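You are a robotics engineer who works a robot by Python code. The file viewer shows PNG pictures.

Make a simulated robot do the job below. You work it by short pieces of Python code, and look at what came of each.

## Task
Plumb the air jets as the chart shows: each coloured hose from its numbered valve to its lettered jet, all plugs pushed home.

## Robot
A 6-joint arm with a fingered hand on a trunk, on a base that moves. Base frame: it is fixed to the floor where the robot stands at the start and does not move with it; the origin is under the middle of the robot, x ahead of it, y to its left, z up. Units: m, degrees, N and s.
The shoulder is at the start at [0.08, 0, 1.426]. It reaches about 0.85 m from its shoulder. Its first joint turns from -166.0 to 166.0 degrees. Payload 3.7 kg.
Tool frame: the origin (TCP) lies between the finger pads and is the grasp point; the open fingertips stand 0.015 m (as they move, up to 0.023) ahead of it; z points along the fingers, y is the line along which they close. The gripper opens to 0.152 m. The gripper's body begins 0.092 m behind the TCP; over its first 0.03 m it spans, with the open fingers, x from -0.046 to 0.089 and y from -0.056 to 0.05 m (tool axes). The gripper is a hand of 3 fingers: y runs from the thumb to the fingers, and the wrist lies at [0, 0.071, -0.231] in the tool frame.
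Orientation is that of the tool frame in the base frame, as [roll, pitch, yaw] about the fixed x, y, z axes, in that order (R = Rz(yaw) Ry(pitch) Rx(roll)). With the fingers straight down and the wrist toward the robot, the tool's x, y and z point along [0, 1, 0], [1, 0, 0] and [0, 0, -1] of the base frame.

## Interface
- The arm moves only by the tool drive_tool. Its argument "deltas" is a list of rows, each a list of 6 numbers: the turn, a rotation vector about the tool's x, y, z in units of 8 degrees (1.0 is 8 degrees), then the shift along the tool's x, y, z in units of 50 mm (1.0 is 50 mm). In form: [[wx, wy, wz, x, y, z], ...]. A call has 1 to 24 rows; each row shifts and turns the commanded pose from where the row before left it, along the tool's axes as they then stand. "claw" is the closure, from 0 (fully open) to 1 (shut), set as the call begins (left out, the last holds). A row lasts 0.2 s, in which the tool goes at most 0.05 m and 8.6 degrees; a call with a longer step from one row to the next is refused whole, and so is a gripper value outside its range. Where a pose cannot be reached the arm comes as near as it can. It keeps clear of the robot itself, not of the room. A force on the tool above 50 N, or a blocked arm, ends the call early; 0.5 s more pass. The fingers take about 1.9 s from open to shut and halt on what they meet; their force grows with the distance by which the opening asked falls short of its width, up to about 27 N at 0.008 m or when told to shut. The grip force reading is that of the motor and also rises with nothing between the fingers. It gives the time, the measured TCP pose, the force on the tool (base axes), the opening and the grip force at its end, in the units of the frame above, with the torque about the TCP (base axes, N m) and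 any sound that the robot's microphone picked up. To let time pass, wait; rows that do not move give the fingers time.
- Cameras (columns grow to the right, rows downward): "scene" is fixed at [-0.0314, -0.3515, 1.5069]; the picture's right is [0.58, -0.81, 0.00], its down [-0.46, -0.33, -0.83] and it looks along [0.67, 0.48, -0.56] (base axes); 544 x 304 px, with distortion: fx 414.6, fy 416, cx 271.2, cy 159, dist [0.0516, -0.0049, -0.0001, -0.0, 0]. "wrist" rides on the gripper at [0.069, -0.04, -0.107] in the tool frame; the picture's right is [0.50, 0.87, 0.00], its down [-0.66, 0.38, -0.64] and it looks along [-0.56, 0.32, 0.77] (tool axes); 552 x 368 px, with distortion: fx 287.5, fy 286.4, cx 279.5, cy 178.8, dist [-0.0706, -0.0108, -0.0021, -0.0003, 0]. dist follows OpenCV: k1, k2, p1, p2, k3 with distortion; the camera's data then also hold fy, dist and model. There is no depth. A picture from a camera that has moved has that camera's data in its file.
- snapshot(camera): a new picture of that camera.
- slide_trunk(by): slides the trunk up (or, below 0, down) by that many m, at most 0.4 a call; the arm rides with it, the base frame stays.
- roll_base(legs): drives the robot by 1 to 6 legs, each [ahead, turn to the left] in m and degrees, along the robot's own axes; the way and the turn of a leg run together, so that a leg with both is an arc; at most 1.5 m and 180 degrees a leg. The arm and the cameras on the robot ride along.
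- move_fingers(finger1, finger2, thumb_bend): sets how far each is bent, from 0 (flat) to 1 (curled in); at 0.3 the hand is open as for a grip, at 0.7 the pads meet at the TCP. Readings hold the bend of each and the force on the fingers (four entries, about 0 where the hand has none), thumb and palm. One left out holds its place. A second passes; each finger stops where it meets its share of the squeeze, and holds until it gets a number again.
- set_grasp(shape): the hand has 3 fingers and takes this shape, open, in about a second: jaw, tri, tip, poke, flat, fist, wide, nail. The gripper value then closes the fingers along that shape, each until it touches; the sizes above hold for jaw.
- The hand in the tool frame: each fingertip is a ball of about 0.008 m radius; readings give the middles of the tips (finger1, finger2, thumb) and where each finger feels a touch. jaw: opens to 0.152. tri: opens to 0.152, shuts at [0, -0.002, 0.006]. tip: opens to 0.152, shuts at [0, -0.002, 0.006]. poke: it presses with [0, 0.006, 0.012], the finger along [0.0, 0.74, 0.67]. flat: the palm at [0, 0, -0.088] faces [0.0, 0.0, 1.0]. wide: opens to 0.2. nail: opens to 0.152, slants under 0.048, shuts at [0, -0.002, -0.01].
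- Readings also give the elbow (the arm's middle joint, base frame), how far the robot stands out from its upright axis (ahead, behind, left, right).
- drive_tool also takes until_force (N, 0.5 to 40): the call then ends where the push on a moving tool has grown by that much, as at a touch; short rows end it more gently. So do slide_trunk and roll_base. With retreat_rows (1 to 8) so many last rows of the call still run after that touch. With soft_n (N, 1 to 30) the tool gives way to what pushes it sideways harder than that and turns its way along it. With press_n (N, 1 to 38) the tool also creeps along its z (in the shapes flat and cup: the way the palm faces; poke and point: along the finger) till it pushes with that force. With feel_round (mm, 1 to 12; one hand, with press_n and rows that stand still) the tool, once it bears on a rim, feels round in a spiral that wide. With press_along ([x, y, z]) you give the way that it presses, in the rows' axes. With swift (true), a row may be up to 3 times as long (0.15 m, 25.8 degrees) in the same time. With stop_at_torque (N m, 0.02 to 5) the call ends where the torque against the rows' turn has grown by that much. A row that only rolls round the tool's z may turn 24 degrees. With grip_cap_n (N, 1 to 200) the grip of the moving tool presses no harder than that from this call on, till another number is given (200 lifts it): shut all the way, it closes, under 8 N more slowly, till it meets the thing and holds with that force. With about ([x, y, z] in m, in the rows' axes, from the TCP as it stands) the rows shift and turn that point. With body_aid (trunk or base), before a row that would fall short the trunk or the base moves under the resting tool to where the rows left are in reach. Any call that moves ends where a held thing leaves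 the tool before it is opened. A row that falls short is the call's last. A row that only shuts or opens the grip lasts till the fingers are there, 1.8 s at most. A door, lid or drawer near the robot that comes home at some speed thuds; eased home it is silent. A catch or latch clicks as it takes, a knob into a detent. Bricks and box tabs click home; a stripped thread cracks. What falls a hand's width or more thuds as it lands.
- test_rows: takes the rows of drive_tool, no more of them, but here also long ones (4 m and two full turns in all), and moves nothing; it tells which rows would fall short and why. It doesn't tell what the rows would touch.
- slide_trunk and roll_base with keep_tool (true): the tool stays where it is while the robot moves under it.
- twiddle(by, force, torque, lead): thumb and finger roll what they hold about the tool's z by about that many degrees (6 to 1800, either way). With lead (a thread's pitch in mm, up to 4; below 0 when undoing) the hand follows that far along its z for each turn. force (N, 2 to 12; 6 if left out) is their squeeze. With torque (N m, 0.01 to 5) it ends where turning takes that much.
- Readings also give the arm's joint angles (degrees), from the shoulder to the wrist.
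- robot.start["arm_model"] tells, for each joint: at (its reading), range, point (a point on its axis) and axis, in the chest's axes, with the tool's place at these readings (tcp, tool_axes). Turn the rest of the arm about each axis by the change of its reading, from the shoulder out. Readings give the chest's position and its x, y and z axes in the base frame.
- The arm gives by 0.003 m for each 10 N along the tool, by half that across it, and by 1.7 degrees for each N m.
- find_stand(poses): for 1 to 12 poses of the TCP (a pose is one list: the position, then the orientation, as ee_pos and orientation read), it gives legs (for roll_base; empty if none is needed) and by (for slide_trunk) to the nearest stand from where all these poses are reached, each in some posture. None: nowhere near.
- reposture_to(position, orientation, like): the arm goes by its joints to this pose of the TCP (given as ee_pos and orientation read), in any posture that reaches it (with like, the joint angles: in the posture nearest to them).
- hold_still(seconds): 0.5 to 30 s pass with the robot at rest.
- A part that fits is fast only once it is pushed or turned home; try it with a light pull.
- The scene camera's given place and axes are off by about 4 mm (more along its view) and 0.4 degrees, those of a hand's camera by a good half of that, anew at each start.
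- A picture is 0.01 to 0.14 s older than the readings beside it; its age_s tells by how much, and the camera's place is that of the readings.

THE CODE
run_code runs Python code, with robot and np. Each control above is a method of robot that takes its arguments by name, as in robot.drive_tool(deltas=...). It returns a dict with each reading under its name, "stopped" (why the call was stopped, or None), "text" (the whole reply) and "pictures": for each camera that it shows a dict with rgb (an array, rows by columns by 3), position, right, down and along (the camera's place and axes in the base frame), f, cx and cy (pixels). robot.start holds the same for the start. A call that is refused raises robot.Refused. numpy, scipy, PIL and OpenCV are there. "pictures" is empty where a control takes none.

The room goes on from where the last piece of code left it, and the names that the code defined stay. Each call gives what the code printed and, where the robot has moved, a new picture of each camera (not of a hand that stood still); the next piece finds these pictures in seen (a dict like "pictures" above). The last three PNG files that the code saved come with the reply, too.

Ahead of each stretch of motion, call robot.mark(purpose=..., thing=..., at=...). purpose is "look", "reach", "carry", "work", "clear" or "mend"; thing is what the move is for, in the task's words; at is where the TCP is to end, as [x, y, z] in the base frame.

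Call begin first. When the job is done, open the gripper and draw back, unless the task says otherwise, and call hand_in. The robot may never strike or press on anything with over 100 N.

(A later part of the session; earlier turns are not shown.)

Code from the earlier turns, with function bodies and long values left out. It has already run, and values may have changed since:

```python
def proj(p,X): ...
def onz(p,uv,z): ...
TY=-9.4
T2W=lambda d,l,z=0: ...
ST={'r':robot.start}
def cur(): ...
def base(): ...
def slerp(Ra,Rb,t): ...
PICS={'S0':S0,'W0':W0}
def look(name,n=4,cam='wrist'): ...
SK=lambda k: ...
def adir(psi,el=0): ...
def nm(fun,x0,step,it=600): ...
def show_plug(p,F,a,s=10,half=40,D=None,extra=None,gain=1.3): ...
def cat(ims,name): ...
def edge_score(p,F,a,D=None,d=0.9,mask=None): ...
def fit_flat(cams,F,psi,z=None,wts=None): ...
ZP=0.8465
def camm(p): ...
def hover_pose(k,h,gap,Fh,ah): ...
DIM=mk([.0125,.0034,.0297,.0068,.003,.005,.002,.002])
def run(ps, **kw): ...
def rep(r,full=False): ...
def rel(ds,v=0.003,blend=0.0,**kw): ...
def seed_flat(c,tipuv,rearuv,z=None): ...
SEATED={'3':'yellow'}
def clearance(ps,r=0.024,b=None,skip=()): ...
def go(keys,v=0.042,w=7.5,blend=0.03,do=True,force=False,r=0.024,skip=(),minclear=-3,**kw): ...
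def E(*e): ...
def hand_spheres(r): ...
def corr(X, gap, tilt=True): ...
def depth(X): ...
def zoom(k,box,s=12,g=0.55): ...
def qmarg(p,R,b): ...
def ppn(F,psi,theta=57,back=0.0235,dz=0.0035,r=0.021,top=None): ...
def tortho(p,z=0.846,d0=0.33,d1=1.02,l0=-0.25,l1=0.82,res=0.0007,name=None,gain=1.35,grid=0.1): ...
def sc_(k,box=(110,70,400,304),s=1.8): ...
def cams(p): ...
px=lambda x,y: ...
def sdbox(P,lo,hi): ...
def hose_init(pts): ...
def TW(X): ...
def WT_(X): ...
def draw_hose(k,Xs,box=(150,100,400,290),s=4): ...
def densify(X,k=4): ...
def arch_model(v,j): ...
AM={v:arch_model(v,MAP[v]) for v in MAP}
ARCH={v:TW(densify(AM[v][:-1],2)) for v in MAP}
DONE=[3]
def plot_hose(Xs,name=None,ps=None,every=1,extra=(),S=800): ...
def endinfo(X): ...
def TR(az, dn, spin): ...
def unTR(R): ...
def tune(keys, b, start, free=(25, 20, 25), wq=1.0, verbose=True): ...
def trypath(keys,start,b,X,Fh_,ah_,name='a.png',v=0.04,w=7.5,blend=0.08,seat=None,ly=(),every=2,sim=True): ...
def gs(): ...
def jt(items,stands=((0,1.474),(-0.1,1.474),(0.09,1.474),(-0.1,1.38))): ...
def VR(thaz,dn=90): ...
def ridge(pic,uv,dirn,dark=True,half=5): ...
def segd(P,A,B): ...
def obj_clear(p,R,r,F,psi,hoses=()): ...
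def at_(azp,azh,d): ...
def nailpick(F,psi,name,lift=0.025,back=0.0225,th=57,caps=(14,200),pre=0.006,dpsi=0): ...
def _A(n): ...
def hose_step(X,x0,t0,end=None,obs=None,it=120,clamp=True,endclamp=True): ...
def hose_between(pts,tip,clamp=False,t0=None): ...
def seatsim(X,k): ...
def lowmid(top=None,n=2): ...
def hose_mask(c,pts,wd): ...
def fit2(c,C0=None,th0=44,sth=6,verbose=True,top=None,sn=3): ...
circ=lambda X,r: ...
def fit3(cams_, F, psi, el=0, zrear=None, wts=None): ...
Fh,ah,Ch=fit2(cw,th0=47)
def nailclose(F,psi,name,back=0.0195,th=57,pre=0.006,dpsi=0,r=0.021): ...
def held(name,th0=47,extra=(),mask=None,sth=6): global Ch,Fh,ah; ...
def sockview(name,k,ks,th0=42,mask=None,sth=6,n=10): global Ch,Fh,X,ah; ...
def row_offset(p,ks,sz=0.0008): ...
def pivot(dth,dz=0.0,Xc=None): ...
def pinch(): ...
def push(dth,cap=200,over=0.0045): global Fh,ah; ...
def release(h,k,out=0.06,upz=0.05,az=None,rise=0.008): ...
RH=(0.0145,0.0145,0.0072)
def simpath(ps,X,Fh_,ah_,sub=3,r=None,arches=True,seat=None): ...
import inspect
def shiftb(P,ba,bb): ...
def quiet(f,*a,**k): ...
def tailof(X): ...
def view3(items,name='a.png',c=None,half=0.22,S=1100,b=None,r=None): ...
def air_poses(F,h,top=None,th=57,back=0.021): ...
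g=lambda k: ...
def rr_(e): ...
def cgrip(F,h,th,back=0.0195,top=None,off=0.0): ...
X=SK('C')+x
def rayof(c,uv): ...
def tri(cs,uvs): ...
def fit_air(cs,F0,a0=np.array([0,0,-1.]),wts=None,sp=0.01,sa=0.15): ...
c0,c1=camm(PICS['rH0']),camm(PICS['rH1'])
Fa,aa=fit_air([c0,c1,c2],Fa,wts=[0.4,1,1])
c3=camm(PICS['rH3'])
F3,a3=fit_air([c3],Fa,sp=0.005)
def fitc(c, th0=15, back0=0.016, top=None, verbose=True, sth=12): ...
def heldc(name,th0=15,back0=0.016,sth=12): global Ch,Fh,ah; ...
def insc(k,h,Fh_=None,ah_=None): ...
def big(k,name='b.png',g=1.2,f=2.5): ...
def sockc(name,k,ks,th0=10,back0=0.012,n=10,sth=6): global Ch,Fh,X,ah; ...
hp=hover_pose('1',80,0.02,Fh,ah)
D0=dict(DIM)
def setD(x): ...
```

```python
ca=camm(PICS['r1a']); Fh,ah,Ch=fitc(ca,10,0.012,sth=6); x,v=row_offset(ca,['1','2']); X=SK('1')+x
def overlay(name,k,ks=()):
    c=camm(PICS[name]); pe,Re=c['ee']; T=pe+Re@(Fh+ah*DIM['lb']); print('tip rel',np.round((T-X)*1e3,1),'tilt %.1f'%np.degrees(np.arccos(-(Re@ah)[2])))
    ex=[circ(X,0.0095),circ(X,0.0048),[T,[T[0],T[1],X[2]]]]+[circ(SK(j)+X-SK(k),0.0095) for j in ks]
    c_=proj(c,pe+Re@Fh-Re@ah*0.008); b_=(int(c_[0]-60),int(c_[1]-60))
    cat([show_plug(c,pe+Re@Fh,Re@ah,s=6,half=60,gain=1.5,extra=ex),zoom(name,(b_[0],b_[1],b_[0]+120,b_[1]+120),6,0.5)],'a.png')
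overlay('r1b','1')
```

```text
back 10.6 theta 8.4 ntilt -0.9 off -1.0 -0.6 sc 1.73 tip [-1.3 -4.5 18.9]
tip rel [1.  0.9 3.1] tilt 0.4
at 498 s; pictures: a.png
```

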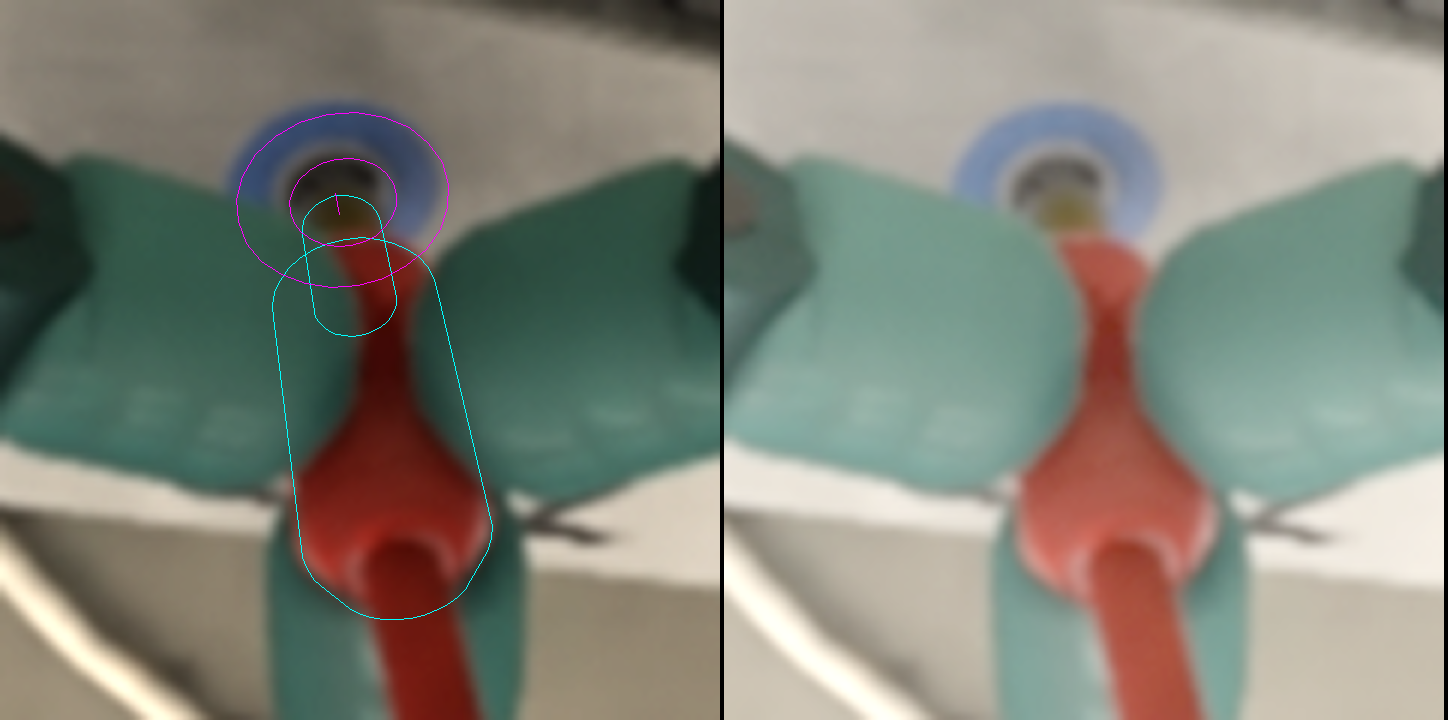

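```python
X=X+[0.001,0.0009,0]
r=rel([(0,0,-0.0105)],v=0.002,until_force=5); gs(); look('r1c',8); overlay('r1c','1')
```

```text
t 499.6 pos [0.7279, 0.1226, 0.8886] ori [171.8, -1.3, -21.8] F [-0.4, 0.5, 4.7] ff [12.9, 16.3, 14.6, 0.1] chz 1.471 stop  []
[12.9, 16.3, 14.6] [[9.4, 5.1, -10.7], [-11.3, 7.2, -11.4], [0.0, -13.1, -11.3]] [[4.3, 2.2, -10.0], [-7.2, 3.0, -8.5], [-1.0, -7.9, -7.3]]
tip rel [ 0.2 -0.6 -6.1] tilt 0.4
at 500 s; pictures: scene, wrist, a.png
```

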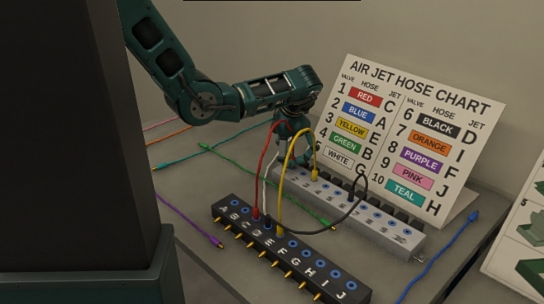

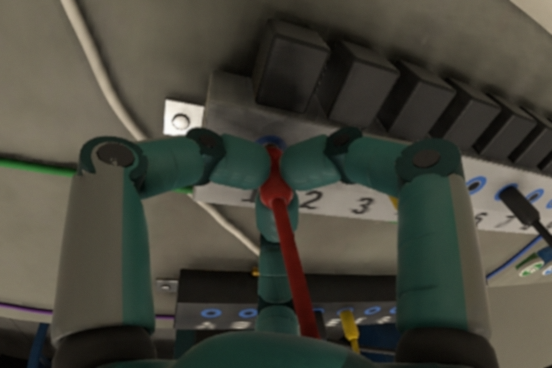

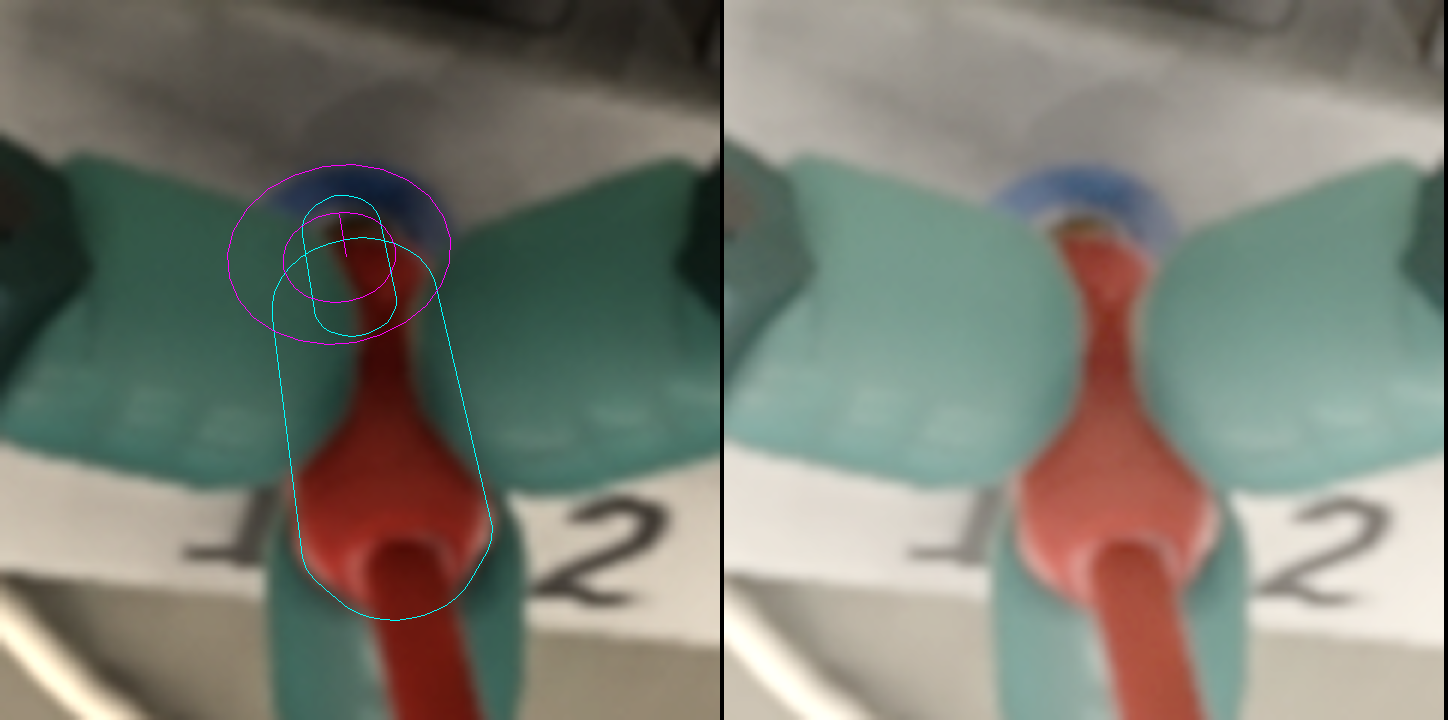

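```python
r=rel([(0,0,-0.0135)],v=0.002,until_force=24,claw=1.0,grip_cap_n=200); gs(); print('snap' in r['text']); look('r1d',8); overlay('r1d','1')
```

```text
t 501.4 pos [0.7281, 0.1223, 0.8817] ori [171.8, -1.4, -21.9] F [-4.5, -0.7, 18.0] ff [24.6, 26.5, 26.8, 0.0] chz 1.4709 stop  ['heard: snap']
[24.6, 26.5, 26.8] [[9.9, 6.1, -11.4], [-12.5, 6.7, -11.3], [0.4, -12.2, -11.9]] [[4.9, 2.4, -7.8], [-6.8, 3.0, -6.8], [-1.7, -8.4, -7.6]]
True
tip rel [  0.5  -0.9 -13. ] tilt 0.5
at 501 s; pictures: scene, wrist, a.png
```

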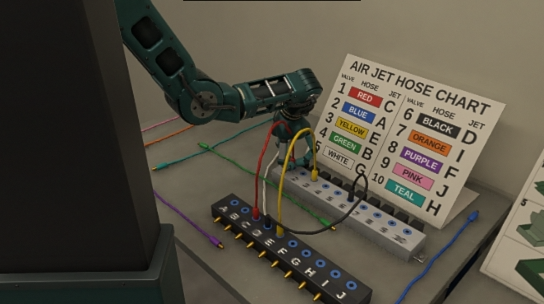

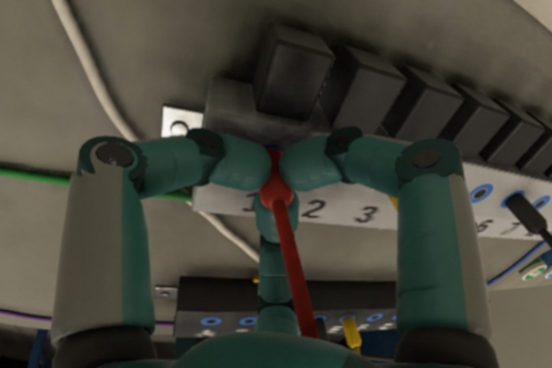

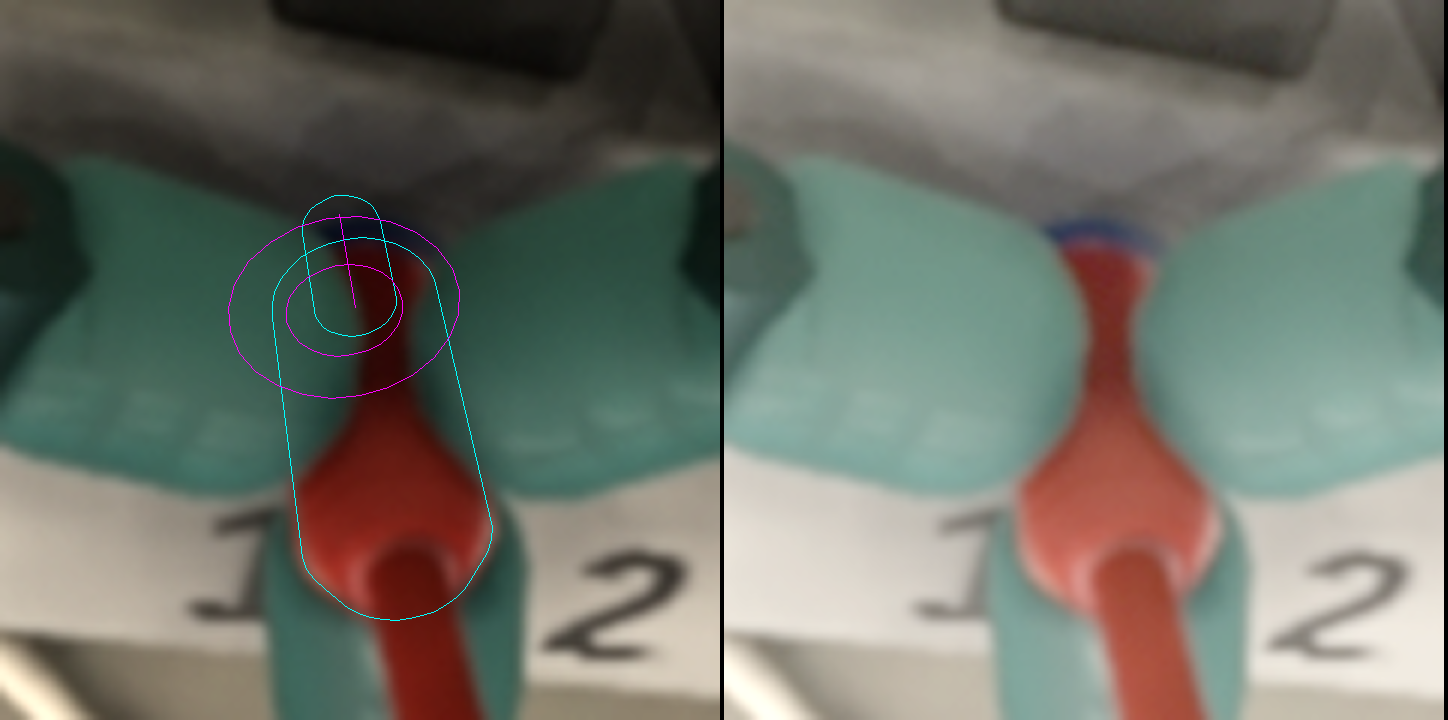

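```python
SEATED['1']='red'
b=base(); ST['top']='th'
for cz in (1.47,1.43):
    for l_ in (0.547,0.585):
        p_,R_=ppn(T2W(0.618,l_,ZP),95+TY,57); m,q=qmarg(p_,R_,(b[0],b[1],b[2],cz)); print(cz,l_,round(m),None if q is None else np.round(q))
print(np.round(AM[3],3).tolist()); print(ARCH[3].shape)
```

```text
1.47 0.547 28 [ 36.  20.  40.  77. -78.  63.]
1.47 0.585 24 [ 30.  23.  36.  80. -72.  62.]
1.43 0.547 32 [ 36.  14.  60.  75. -81.  76.]
1.43 0.585 35 [ 30.  16.  57.  76. -75.  76.]
[[0.697, 0.167, 0.905], [0.697, 0.167, 0.936], [0.694, 0.166, 0.967], [0.686, 0.163, 0.997], [0.672, 0.158, 1.025], [0.652, 0.15, 1.047], [0.626, 0.141, 1.062], [0.598, 0.13, 1.067], [0.569, 0.119, 1.063], [0.543, 0.11, 1.049], [0.522, 0.102, 1.027], [0.507, 0.097, 1.0], [0.499, 0.094, 0.97], [0.496, 0.093, 0.939], [0.496, 0.093, 0.908], [0.497, 0.093, 0.868]]
(29, 3)
at 501 s; pictures: none, as the robot has not moved
```

```python
def releasec(h,k,keys2=(),claw=0.80,out=0.075,upz=0.04,claw2=None,purpose2=None):
    pe,Re=cur(); pc,Rc0=ST['cmd']; base_=pe+[0,0,0.0008]; d=adir(h+TY)
    e2=base_+d*out+[0,0,upz]
    robot.mark(purpose='clear',thing='%s hose, plug in %s'%(SEATED[k],k),at=[float(x) for x in e2])
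    run([(pc,Rc0),(base_,Rc0)]+[(base_+[0,0,0.008*u],Rc0) for u in (0.1,0.5,1)],claw=claw,grip_cap_n=200); gs()
    return go([(base_+d*0.025+[0,0,0.02],Rc0),(e2,Rc0)],v=0.022,r=0.025,skip=(k,),blend=0.015,minclear=-6)
def setarch(v,jet,pts=None):
    s1=WT_(SK(str(v))); s2=WT_(SK(jet)); m=(s1+s2)/2
    if pts is None: pts=[s1+[0,0,0.0297],s1+[0,0,0.12],m+[0,0,0.19],s2+[0,0,0.12],s2+[0,0,0.0297]]
    X_=hose_between(pts,s2-[0,0,0.0103],clamp=True)
    for i in range(3): X_=hose_step(X_,s1+[0,0,0.0297],np.array([0,0,1.]),end=(s2+[0,0,0.0297],s2-[0,0,0.0103]),it=300,clamp=True,endclamp=True)
    AM[v]=X_; ARCH[v]=TW(densify(X_[:-1],2))
    if v not in DONE: DONE.append(v)
setarch(1,'C')
releasec(80,'1')
Fg=T2W(0.618,0.547,ZP); psg=95+TY; p_,R_=ppn(Fg,psg,57,0.0225)
robot.mark(purpose='reach',thing='green hose, left plug',at=[float(x) for x in p_])
go([(T2W(0.67,0.44,0.95),None),(p_+[0,0,0.05],R_),(p_+[0,0,0.02],R_)],r=0.021,blend=0.04,claw=0.832)
look('g0',8); look('g0s',4,'scene'); big('g0','a.png',1.3,2); big('g0s')
```

```text
t 502.7 pos [0.7293, 0.1221, 0.8913] ori [171.6, -1.2, -21.8] F [0.6, 0.7, 0.7] ff [0.1, 0.1, 0.1, 0.1] chz 1.4729 stop  []
[0.1, 0.1, 0.1] [[20.3, 12.0, -9.8], [-19.8, 12.1, -10.3], [-0.4, -23.3, -10.9]] []
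rows 5 margin 26 maxstep 3 minJ6 88 end [ 47.  21.  76.  31. -89. 102.] | every row is in reach | {'valves': (18, 'th')}
t 504.1 pos [0.7535, 0.1942, 0.9232] ori [171.5, -1.2, -21.9] F [0.8, -0.9, -0.6] ff [0.0, 0.1, 0.0, 0.1] chz 1.4729 stop  []
rows 8 margin 24 maxstep 13 minJ6 79 end [ 36.  17.  51.  76. -79.  69.] | every row is in reach | {'table': (20, 'f1')}
t 506.1 pos [0.698, 0.4272, 0.8673] ori [-147.0, -0.1, -4.4] F [0.2, -0.3, -0.4] ff [0.0, 0.0, 0.0, 0.1] chz 1.4729 stop  []
at 506 s; pictures: scene, wrist, a.png, b.png
```

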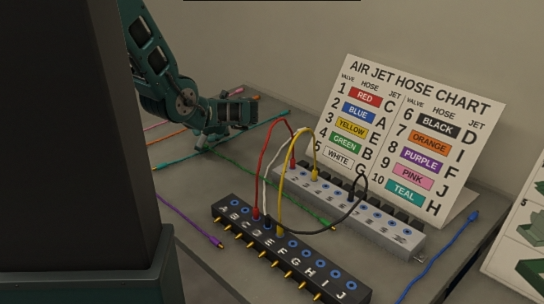

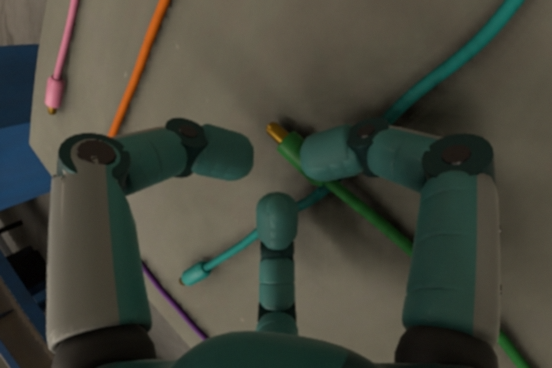

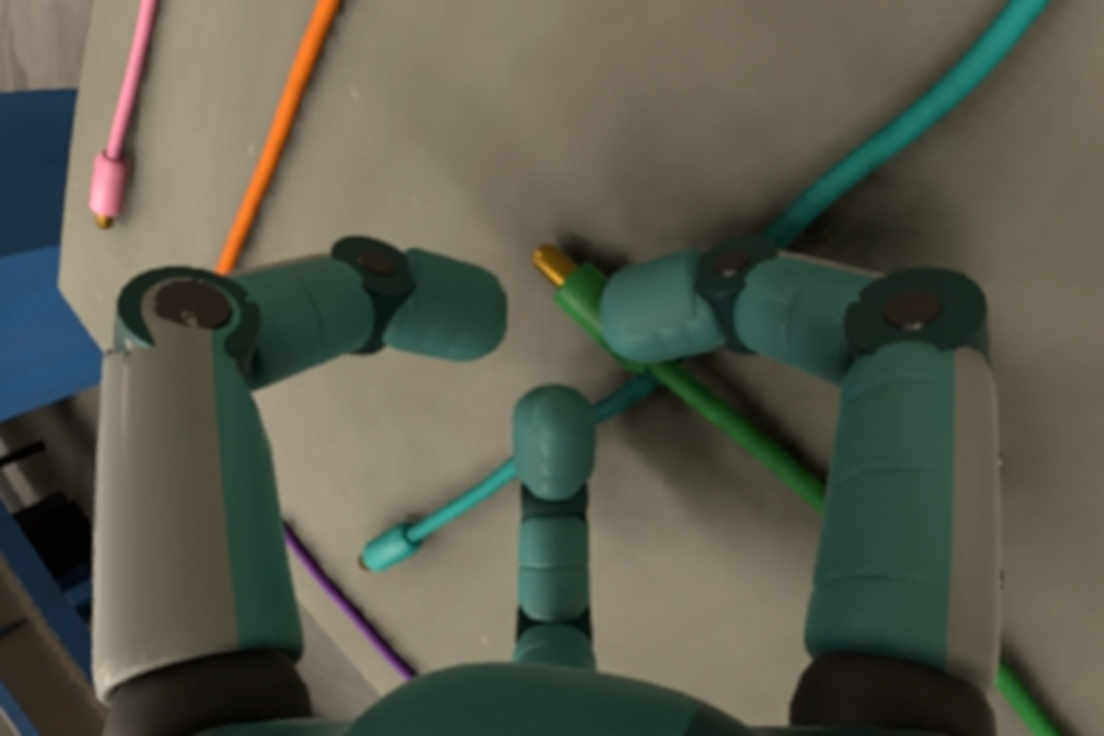

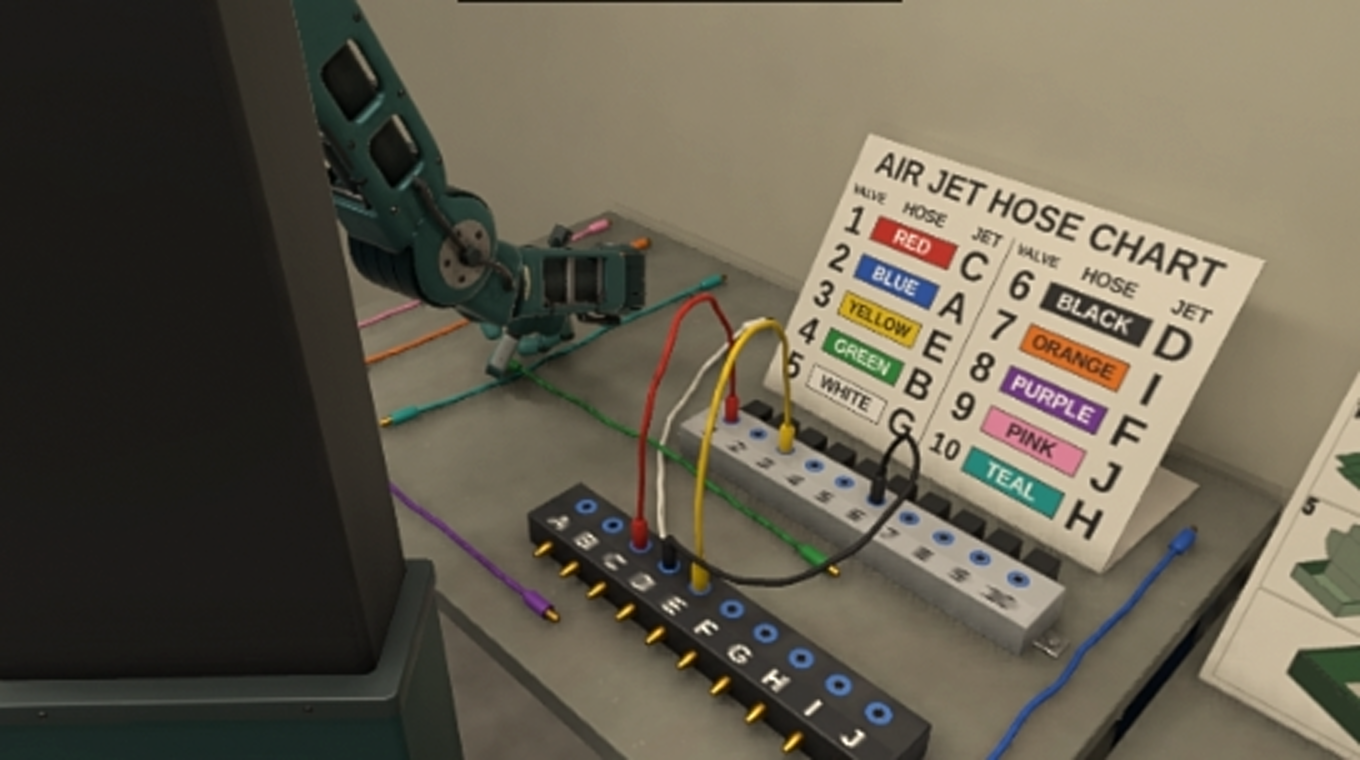

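```python
c=camm(PICS['g0'])
F_,ps_,sc=seed_flat(c,(268,124),(326,183)); print(WT_(F_),ps_-TY,sc)
for zr in (0.8465,0.848,0.8495):
    F3_,ps3,el3,sc3=fit3([c],F_,ps_,el=-np.degrees((zr-ZP)/0.03),zrear=zr); print(zr,np.round(WT_(F3_),4),round(ps3-TY,1),round(el3,1),round(sc3,2))
tl=[onz(c,uv,0.8425) for uv in ((212,264),(250,238),(303,205),(325,190),(392,115),(420,90),(480,47))]; print(np.round(WT_(np.array(tl)),4))
F3_,ps3,el3,sc3=fit3([c],F_,ps_,el=-3,zrear=0.848)
for bk in (0.0225,0.0205):
    for r_ in (0.021,0.0145):
        p_,R_=ppn(np.r_[F3_[:2],ZP],ps3,57,bk); print(bk,r_,obj_clear(p_,R_,r_,F3_,ps3,[np.array(tl)]))
cat([show_plug(c,F3_,adir(ps3,el3),s=7,half=55,gain=1.6),zoom('g0',(250,110,360,220),7,0.5)],'a.png')
```

```text
[0.6211 0.5442 0.8465] 94.13452433917033 1.9186592676925431
0.8465 [0.6209 0.5443 0.8462] 94.5 -0.6 1.92
0.848 [0.6213 0.5441 0.847 ] 95.2 -2.0 1.92
0.8495 [0.6218 0.5439 0.8478] 95.7 -3.3 1.91
[[0.4945 0.5255 0.8425]
 [0.547  0.5198 0.8425]
 [0.5982 0.5125 0.8425]
 [0.6156 0.5106 0.8425]
 [0.6675 0.5157 0.8425]
 [0.6828 0.5153 0.8425]
 [0.709  0.5114 0.8425]]
0.0225 0.021 {'plug': (np.float64(2.7), 'f1'), 'h0': (np.float64(-5.3), 'f1')}
0.0225 0.0145 {'plug': (np.float64(-2.2), 'f2'), 'h0': (np.float64(-3.9), 'f1')}
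0.0205 0.021 {'plug': (np.float64(2.7), 'f2'), 'h0': (np.float64(-5.3), 'f1')}
0.0205 0.0145 {'plug': (np.float64(-2.2), 'f2'), 'h0': (np.float64(-4.2), 'f1')}
at 506 s; pictures: a.png
```

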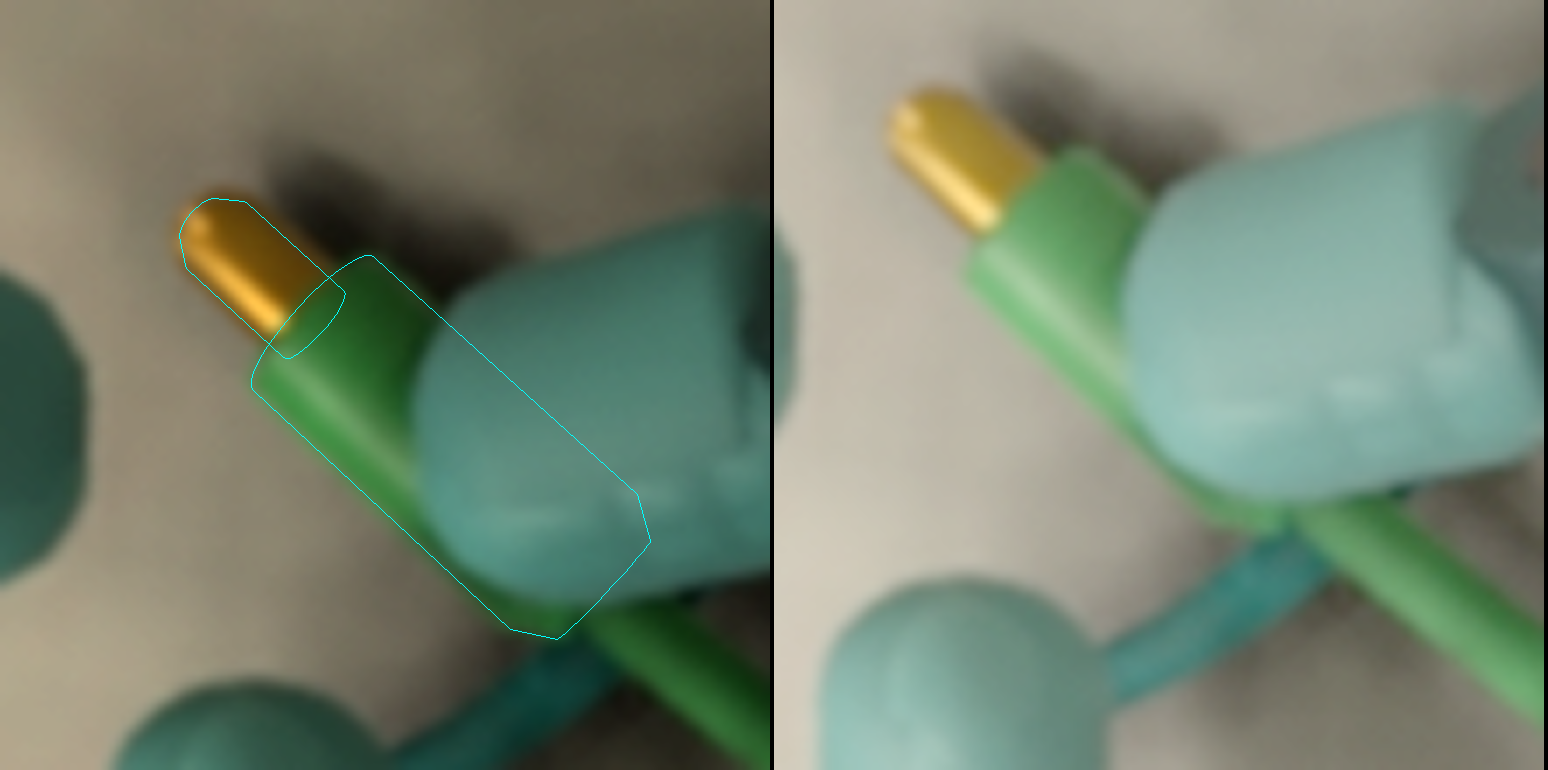

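```python
Fg=np.r_[F3_[:2],ZP]; psg=ps3
for th_ in (57,65,72,80):
    print(th_,[(bk,[float(obj_clear(*ppn(Fg,psg,th_,bk/1e3),r_,Fg,psg,[np.array(tl)])['h0'][0]) for r_ in (0.021,0.015)]) for bk in (4,8,12,16)])
    p_,R_=ppn(Fg,psg,th_,0.008)
    for r_ in (0.021,0.0145):
        N_,C_,Rr_=hand_spheres(r_); C_=p_+C_@R_.T; a_=adir(psg)
        print('   ',r_,[(n,np.round([(C_[[i for i,m in enumerate(N_) if m==n]][np.argmin(np.linalg.norm(C_[[i for i,m in enumerate(N_) if m==n]]-p_,axis=1))]-Fg)@v*1e3 for v in (a_,adir(psg+90),np.array([0,0,1.]))],1).tolist()) for n in ('f1','th')],obj_clear(p_,R_,r_,Fg,psg)['plug'])
```

```text
57 [(4, [-2.6, 0.4]), (8, [-5.1, -1.6]), (12, [-5.9, -3.7]), (16, [-5.8, -4.3])]
    0.021 [('f1', [-10.8, -18.2, 3.9]), ('th', [15.6, -0.0, 21.1])] (np.float64(2.8), 'f2')
    0.0145 [('f1', [-8.1, -12.6, 5.7]), ('th', [10.2, -0.0, 17.5])] (np.float64(-2.0), 'f2')
65 [(4, [-1.5, 2.1]), (8, [-3.6, -0.5]), (12, [-4.2, -2.4]), (16, [-4.1, -2.9])]
    0.021 [('f1', [-10.9, -18.2, 4.0]), ('th', [17.6, 0.0, 17.3])] (np.float64(2.8), 'f2')
    0.0145 [('f1', [-8.0, -12.6, 5.3]), ('th', [11.7, 0.0, 14.5])] (np.float64(-2.2), 'f2')
72 [(4, [-0.3, 3.1]), (8, [-2.1, 0.5]), (12, [-2.7, -1.2]), (16, [-3.1, -1.8])]
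    0.021 [('f1', [-11.0, -18.2, 4.0]), ('th', [19.0, -0.0, 13.7])] (np.float64(2.8), 'f2')
    0.0145 [('f1', [-7.9, -12.6, 5.0]), ('th', [12.8, 0.0, 11.7])] (np.float64(-2.3), 'f2')
80 [(4, [1.3, 4.3]), (8, [-0.4, 1.8]), (12, [-1.0, 0.1]), (16, [-1.9, -0.5])]
    0.021 [('f1', [-11.0, -18.2, 4.0]), ('th', [20.0, 0.0, 9.5])] (np.float64(2.8), 'f2')
    0.0145 [('f1', [-7.8, -12.6, 4.6]), ('th', [13.6, -0.0, 8.3])] (np.float64(-2.4), 'f2')
at 506 s; pictures: none, as the robot has not moved
```

```python
p_,R_=ppn(Fg,psg,57,0.0225); a_=adir(psg); V0=np.array([0,0.0045,-0.0105])
pV=Fg-a_*0.028+[0,0,0.020]-R_@V0
robot.mark(purpose='work',thing='green hose: slide its plug off the teal hose',at=[float(x) for x in pV+a_*0.035-[0,0,0.007]])
pc,Rc_=ST['cmd']
run([(pc,Rc_),(pc,Rc_),((pc+pV)/2+[0,0,0.002],slerp(Rc_,R_,0.5)),(pV+[0,0,0.001],R_)],claw=1.0,grip_cap_n=10); gs()
r=rel([(0,0,-0.013)],v=0.002,until_force=2); pe,Re=cur(); print('V over axis',np.round(WT_(pe+Re@V0-Fg)*1e3,1))
look('g1',4); big('g1','a.png',1.3,2)
```

```text
t 508.1 pos [0.7013, 0.4159, 0.861] ori [-147.0, 0.0, -4.0] F [0.7, -0.7, -0.5] ff [0.0, 0.0, 0.1, 0.0] chz 1.4729 stop  []
[0.0, 0.0, 0.1] [[5.9, 4.6, -10.2], [-5.9, 4.1, -9.2], [0.7, -5.7, -9.2]] []
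t 509.5 pos [0.7014, 0.4174, 0.8579] ori [-147.0, 0.0, -4.0] F [0.1, 0.2, 1.5] ff [0.0, 0.0, 0.1, 0.0] chz 1.4729 stop stopped in row 5: the force on the tool changed by as much a []
V over axis [  3.4 -27.2  17.8]
at 510 s; pictures: scene, wrist, a.png
```

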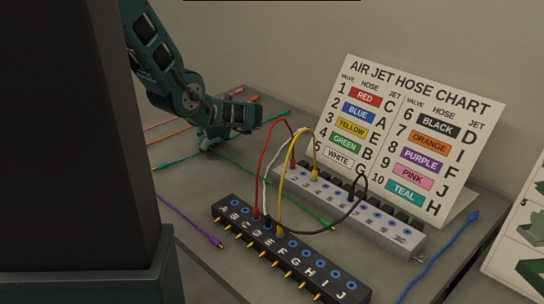

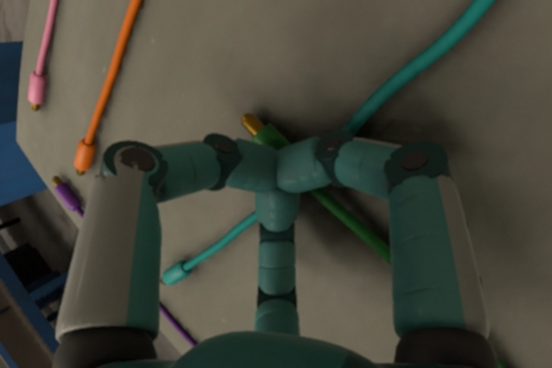

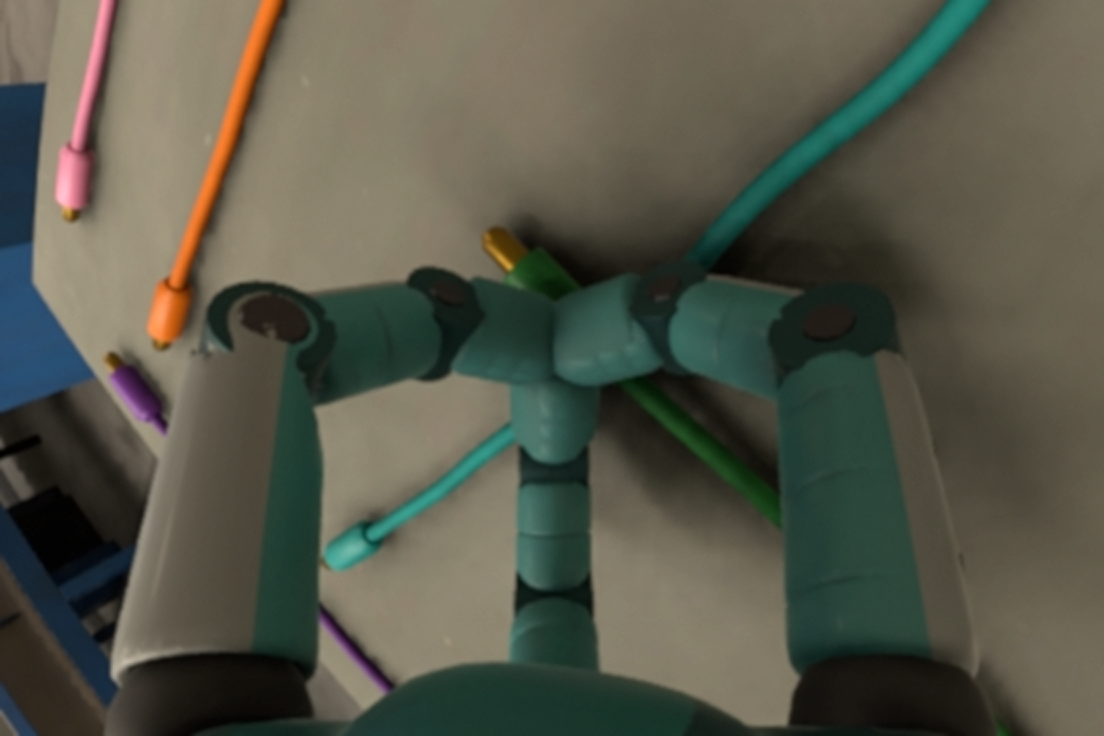

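```python
pc,Rc_=ST['cmd']; dn_=[float(x) for x in Rc_.T@np.array([0,0,-1.])]
r=rel([a_*0.036],v=0.006,press_n=2,press_along=dn_); ST['cmd']=cur(); pe,Re=cur(); print('V over axis',np.round(WT_(pe+Re@V0-Fg)*1e3,1))
p_,R_=ppn(Fg+a_*0.034,psg,57,0.0225)
robot.mark(purpose='reach',thing='green hose, left plug',at=[float(x) for x in p_])
run([(pe,Re),(pe+[0,0,0.004],Re),(p_+[0,0,0.016],R_),(p_+[0,0,0.014],R_)],claw=0.832)
look('g2',8); c=camm(PICS['g2']); F_,ps_,sc=fit_flat([c],Fg+a_*0.034,psg); print(WT_(F_),ps_-TY,sc)
cat([show_plug(c,F_,adir(ps_),s=7,half=55,gain=1.6)],'a.png'); big('g2','b.png',1.3,2)
```

```text
t 511.3 pos [0.7029, 0.4549, 0.8552] ori [-147.1, 0.0, -3.8] F [0.0, 0.4, -0.3] ff [0.0, 0.0, 0.1, 0.0] chz 1.4729 stop  []
V over axis [-1.3 10.  15.1]
t 512.4 pos [0.7047, 0.4562, 0.8613] ori [-147.0, 0.0, -4.5] F [-0.6, -0.3, 0.3] ff [0.1, 0.0, 0.0, 0.1] chz 1.4729 stop  []
[0.6263 0.5746 0.8465] 89.497575566026 0.7693186745499315
at 512 s; pictures: scene, wrist, a.png, b.png
```

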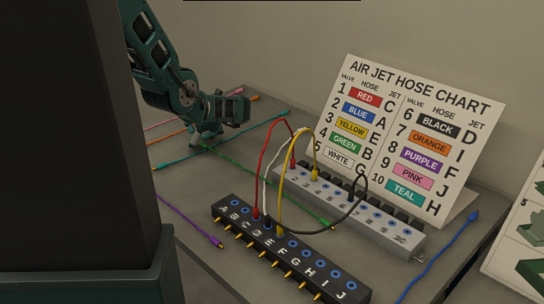

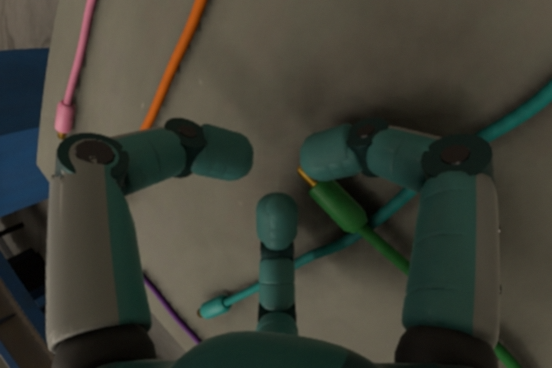

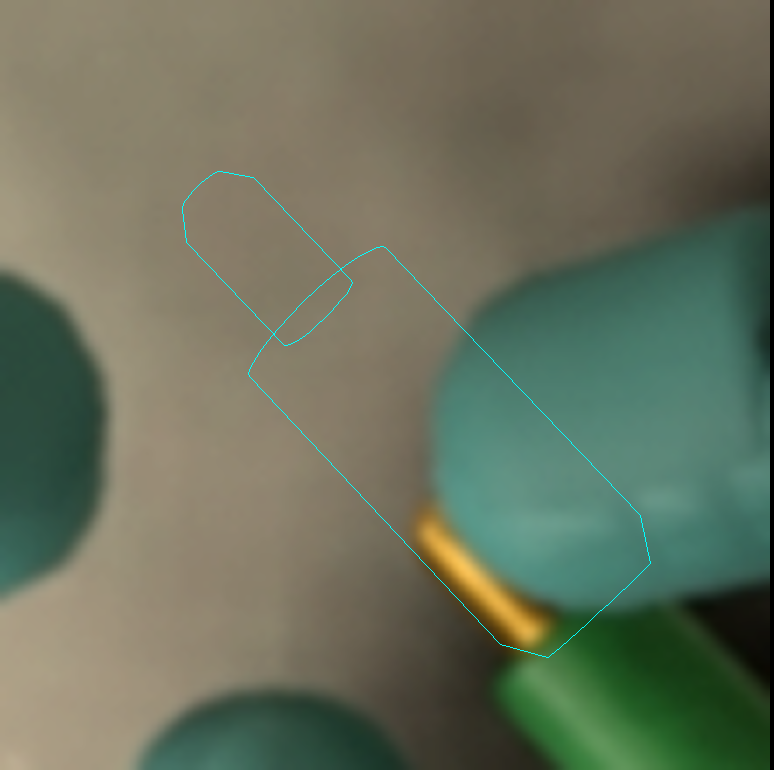

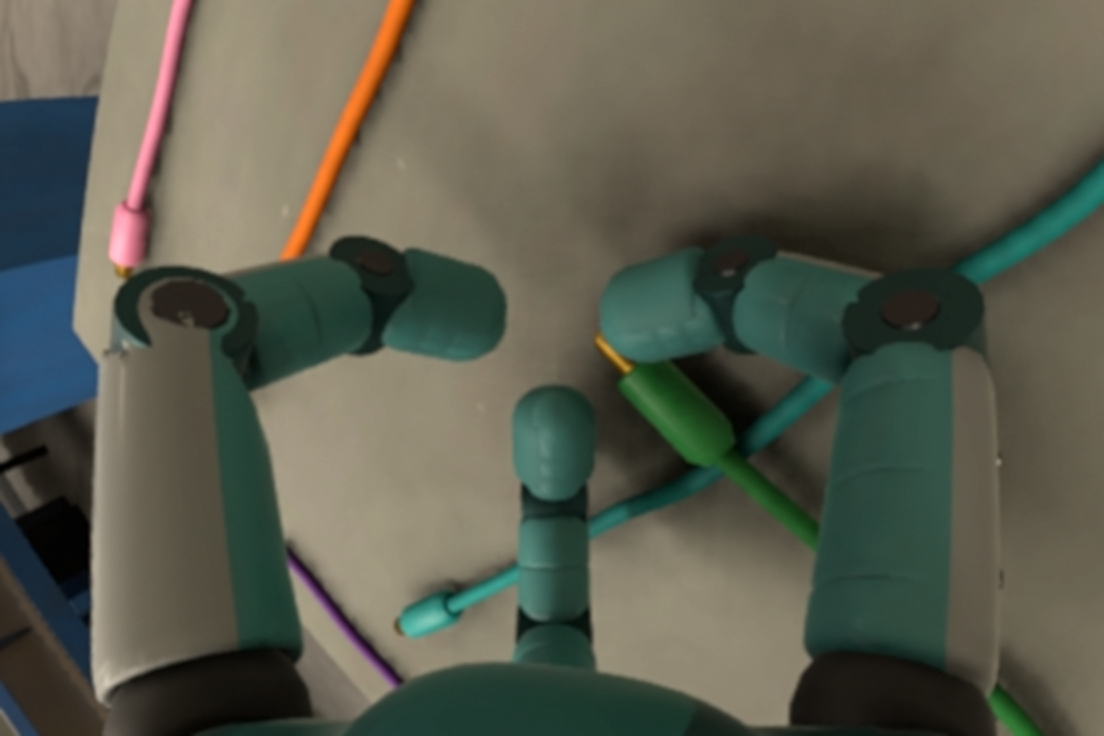

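```python
F_,ps_,sc=seed_flat(c,(298,167),(360,228)); print(WT_(F_),ps_-TY,sc); Fg=F_; psg=ps_; a_=adir(psg)
hs=[onz(c,uv,0.8478) for uv in ((366,232),(385,249),(405,268))]; print(np.round(WT_(np.array(hs)),4))
p_,R_=ppn(Fg,psg,57,0.0225); Vf=np.array([0,0.006,-0.0100])
H0=hs[0]+(hs[1]-hs[0])/np.linalg.norm(hs[1]-hs[0])*0.009; H0[2]=0.858; J0=Fg-a_*0.0297; J0[2]=0.858
robot.mark(purpose='work',thing='green hose: slide its plug off the teal hose',at=[float(x) for x in J0+a_*0.03-R_@Vf])
go([(H0+[0,0,0.013]-R_@Vf,R_)],v=0.02,r=0.012,claw=0.943,minclear=-20); gs()
go([(H0-R_@Vf,R_)],v=0.004,r=0.012,minclear=-20,until_force=2.5); pe,Re=cur(); print('V',np.round(WT_(pe+Re@Vf-Fg)*1e3,1))
look('g3',4); big('g3','a.png',1.3,2)
```

```text
[0.6222 0.5457 0.8465] 90.51538529801046 1.8366611793769758
[[0.6243 0.5119 0.8478]
 [0.6254 0.4997 0.8478]
 [0.6263 0.4864 0.8478]]
rows 4 margin 37 maxstep 4 minJ6 74 end [ 39.  14.  54.  76. -78.  71.] | every row is in reach | {'table': (17, 'f1')}
t 513.7 pos [0.6995, 0.4026, 0.8652] ori [-146.8, 0.0, -9.1] F [0.1, -0.2, 0.2] ff [0.0, 0.0, 0.0, 0.0] chz 1.4729 stop  []
[0.0, 0.0, 0.0] [[8.9, 4.4, -11.0], [-10.4, 6.1, -12.8], [0.2, -11.4, -10.3]] []
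rows 5 margin 37 maxstep 2 minJ6 77 end [ 39.  16.  48.  77. -77.  66.] | every row is in reach | {'table': (8, 'f1')}
t 515.0 pos [0.7, 0.4031, 0.8536] ori [-147.0, -0.1, -9.0] F [-0.1, -0.7, 0.1] ff [0.1, 0.1, 0.0, 0.0] chz 1.4729 stop  []
V [  2.7 -44.2  12.2]
at 515 s; pictures: scene, wrist, a.png
```

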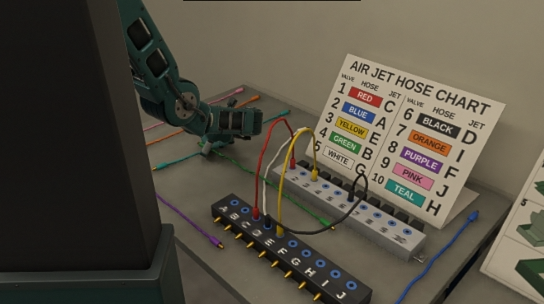

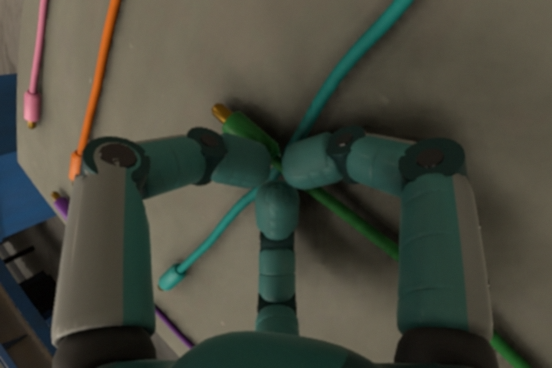

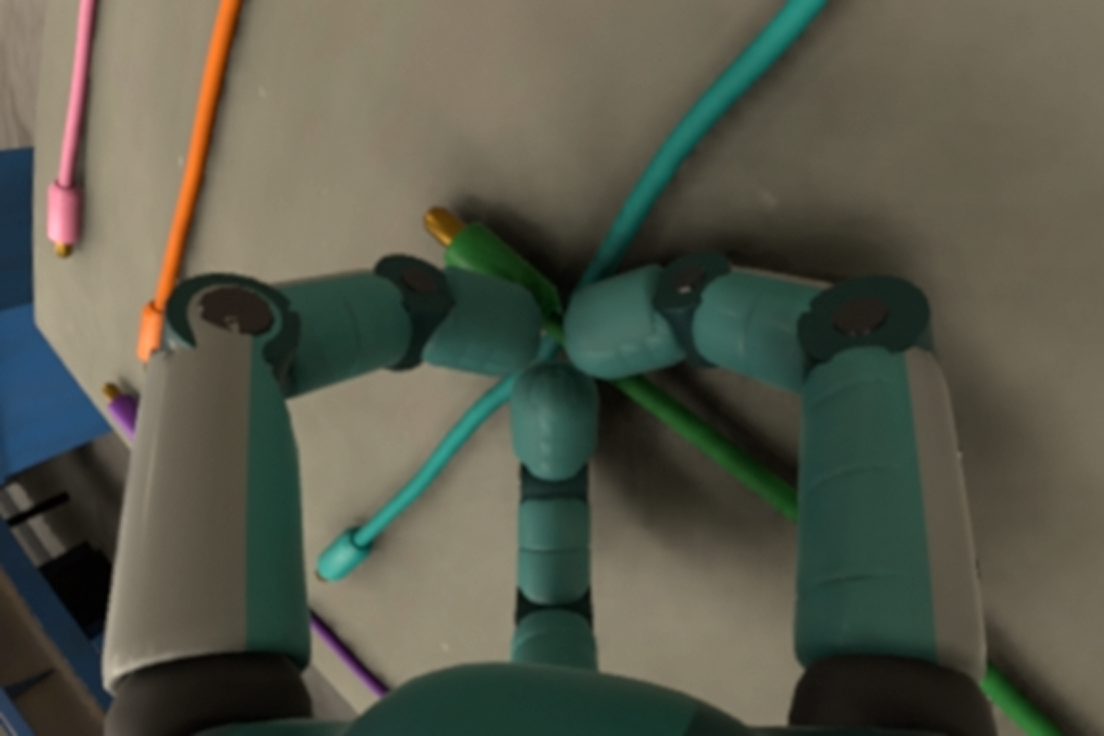

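```python
go([(J0-a_*0.004-[0,0,0.0008]-R_@Vf,R_),(J0+a_*0.028-[0,0,0.002]-R_@Vf,R_)],v=0.006,r=0.012,minclear=-20,until_force=4,blend=0.003)
pe,Re=cur(); pc,Rc_=ST['cmd']; p_,R_=ppn(Fg+a_*0.034,psg,57,0.0225)
robot.mark(purpose='reach',thing='green hose, left plug',at=[float(x) for x in p_])
run([(pc,Rc_),(pc+[0,0,0.004],Rc_),(pc+[0,0,0.009],Rc_),(p_+[0,0,0.014],R_)],claw=0.832)
look('g4',8); c=camm(PICS['g4']); F_,ps_,sc=fit_flat([c],Fg+a_*0.034,psg); print(WT_(F_),ps_-TY,sc)
cat([show_plug(c,F_,adir(ps_),s=7,half=55,gain=1.6)],'a.png'); big('g4','b.png',1.3,2)
```

```text
rows 9 margin 38 maxstep 1 minJ6 71 end [ 33.  17.  45.  80. -71.  66.] | every row is in reach | {'table': (6, 'f1')}
t 517.8 pos [0.7056, 0.4439, 0.8512] ori [-147.0, -0.2, -9.1] F [0.3, -0.2, -0.1] ff [0.1, 0.2, 0.0, 0.0] chz 1.4729 stop  []
t 518.9 pos [0.7083, 0.4583, 0.863] ori [-147.0, -0.1, -9.0] F [-0.5, -0.2, 0.1] ff [0.0, 0.0, 0.0, 0.0] chz 1.4729 stop  []
[0.6229 0.5771 0.8465] 89.43404293157272 1.884132137226604
at 519 s; pictures: scene, wrist, a.png, b.png
```

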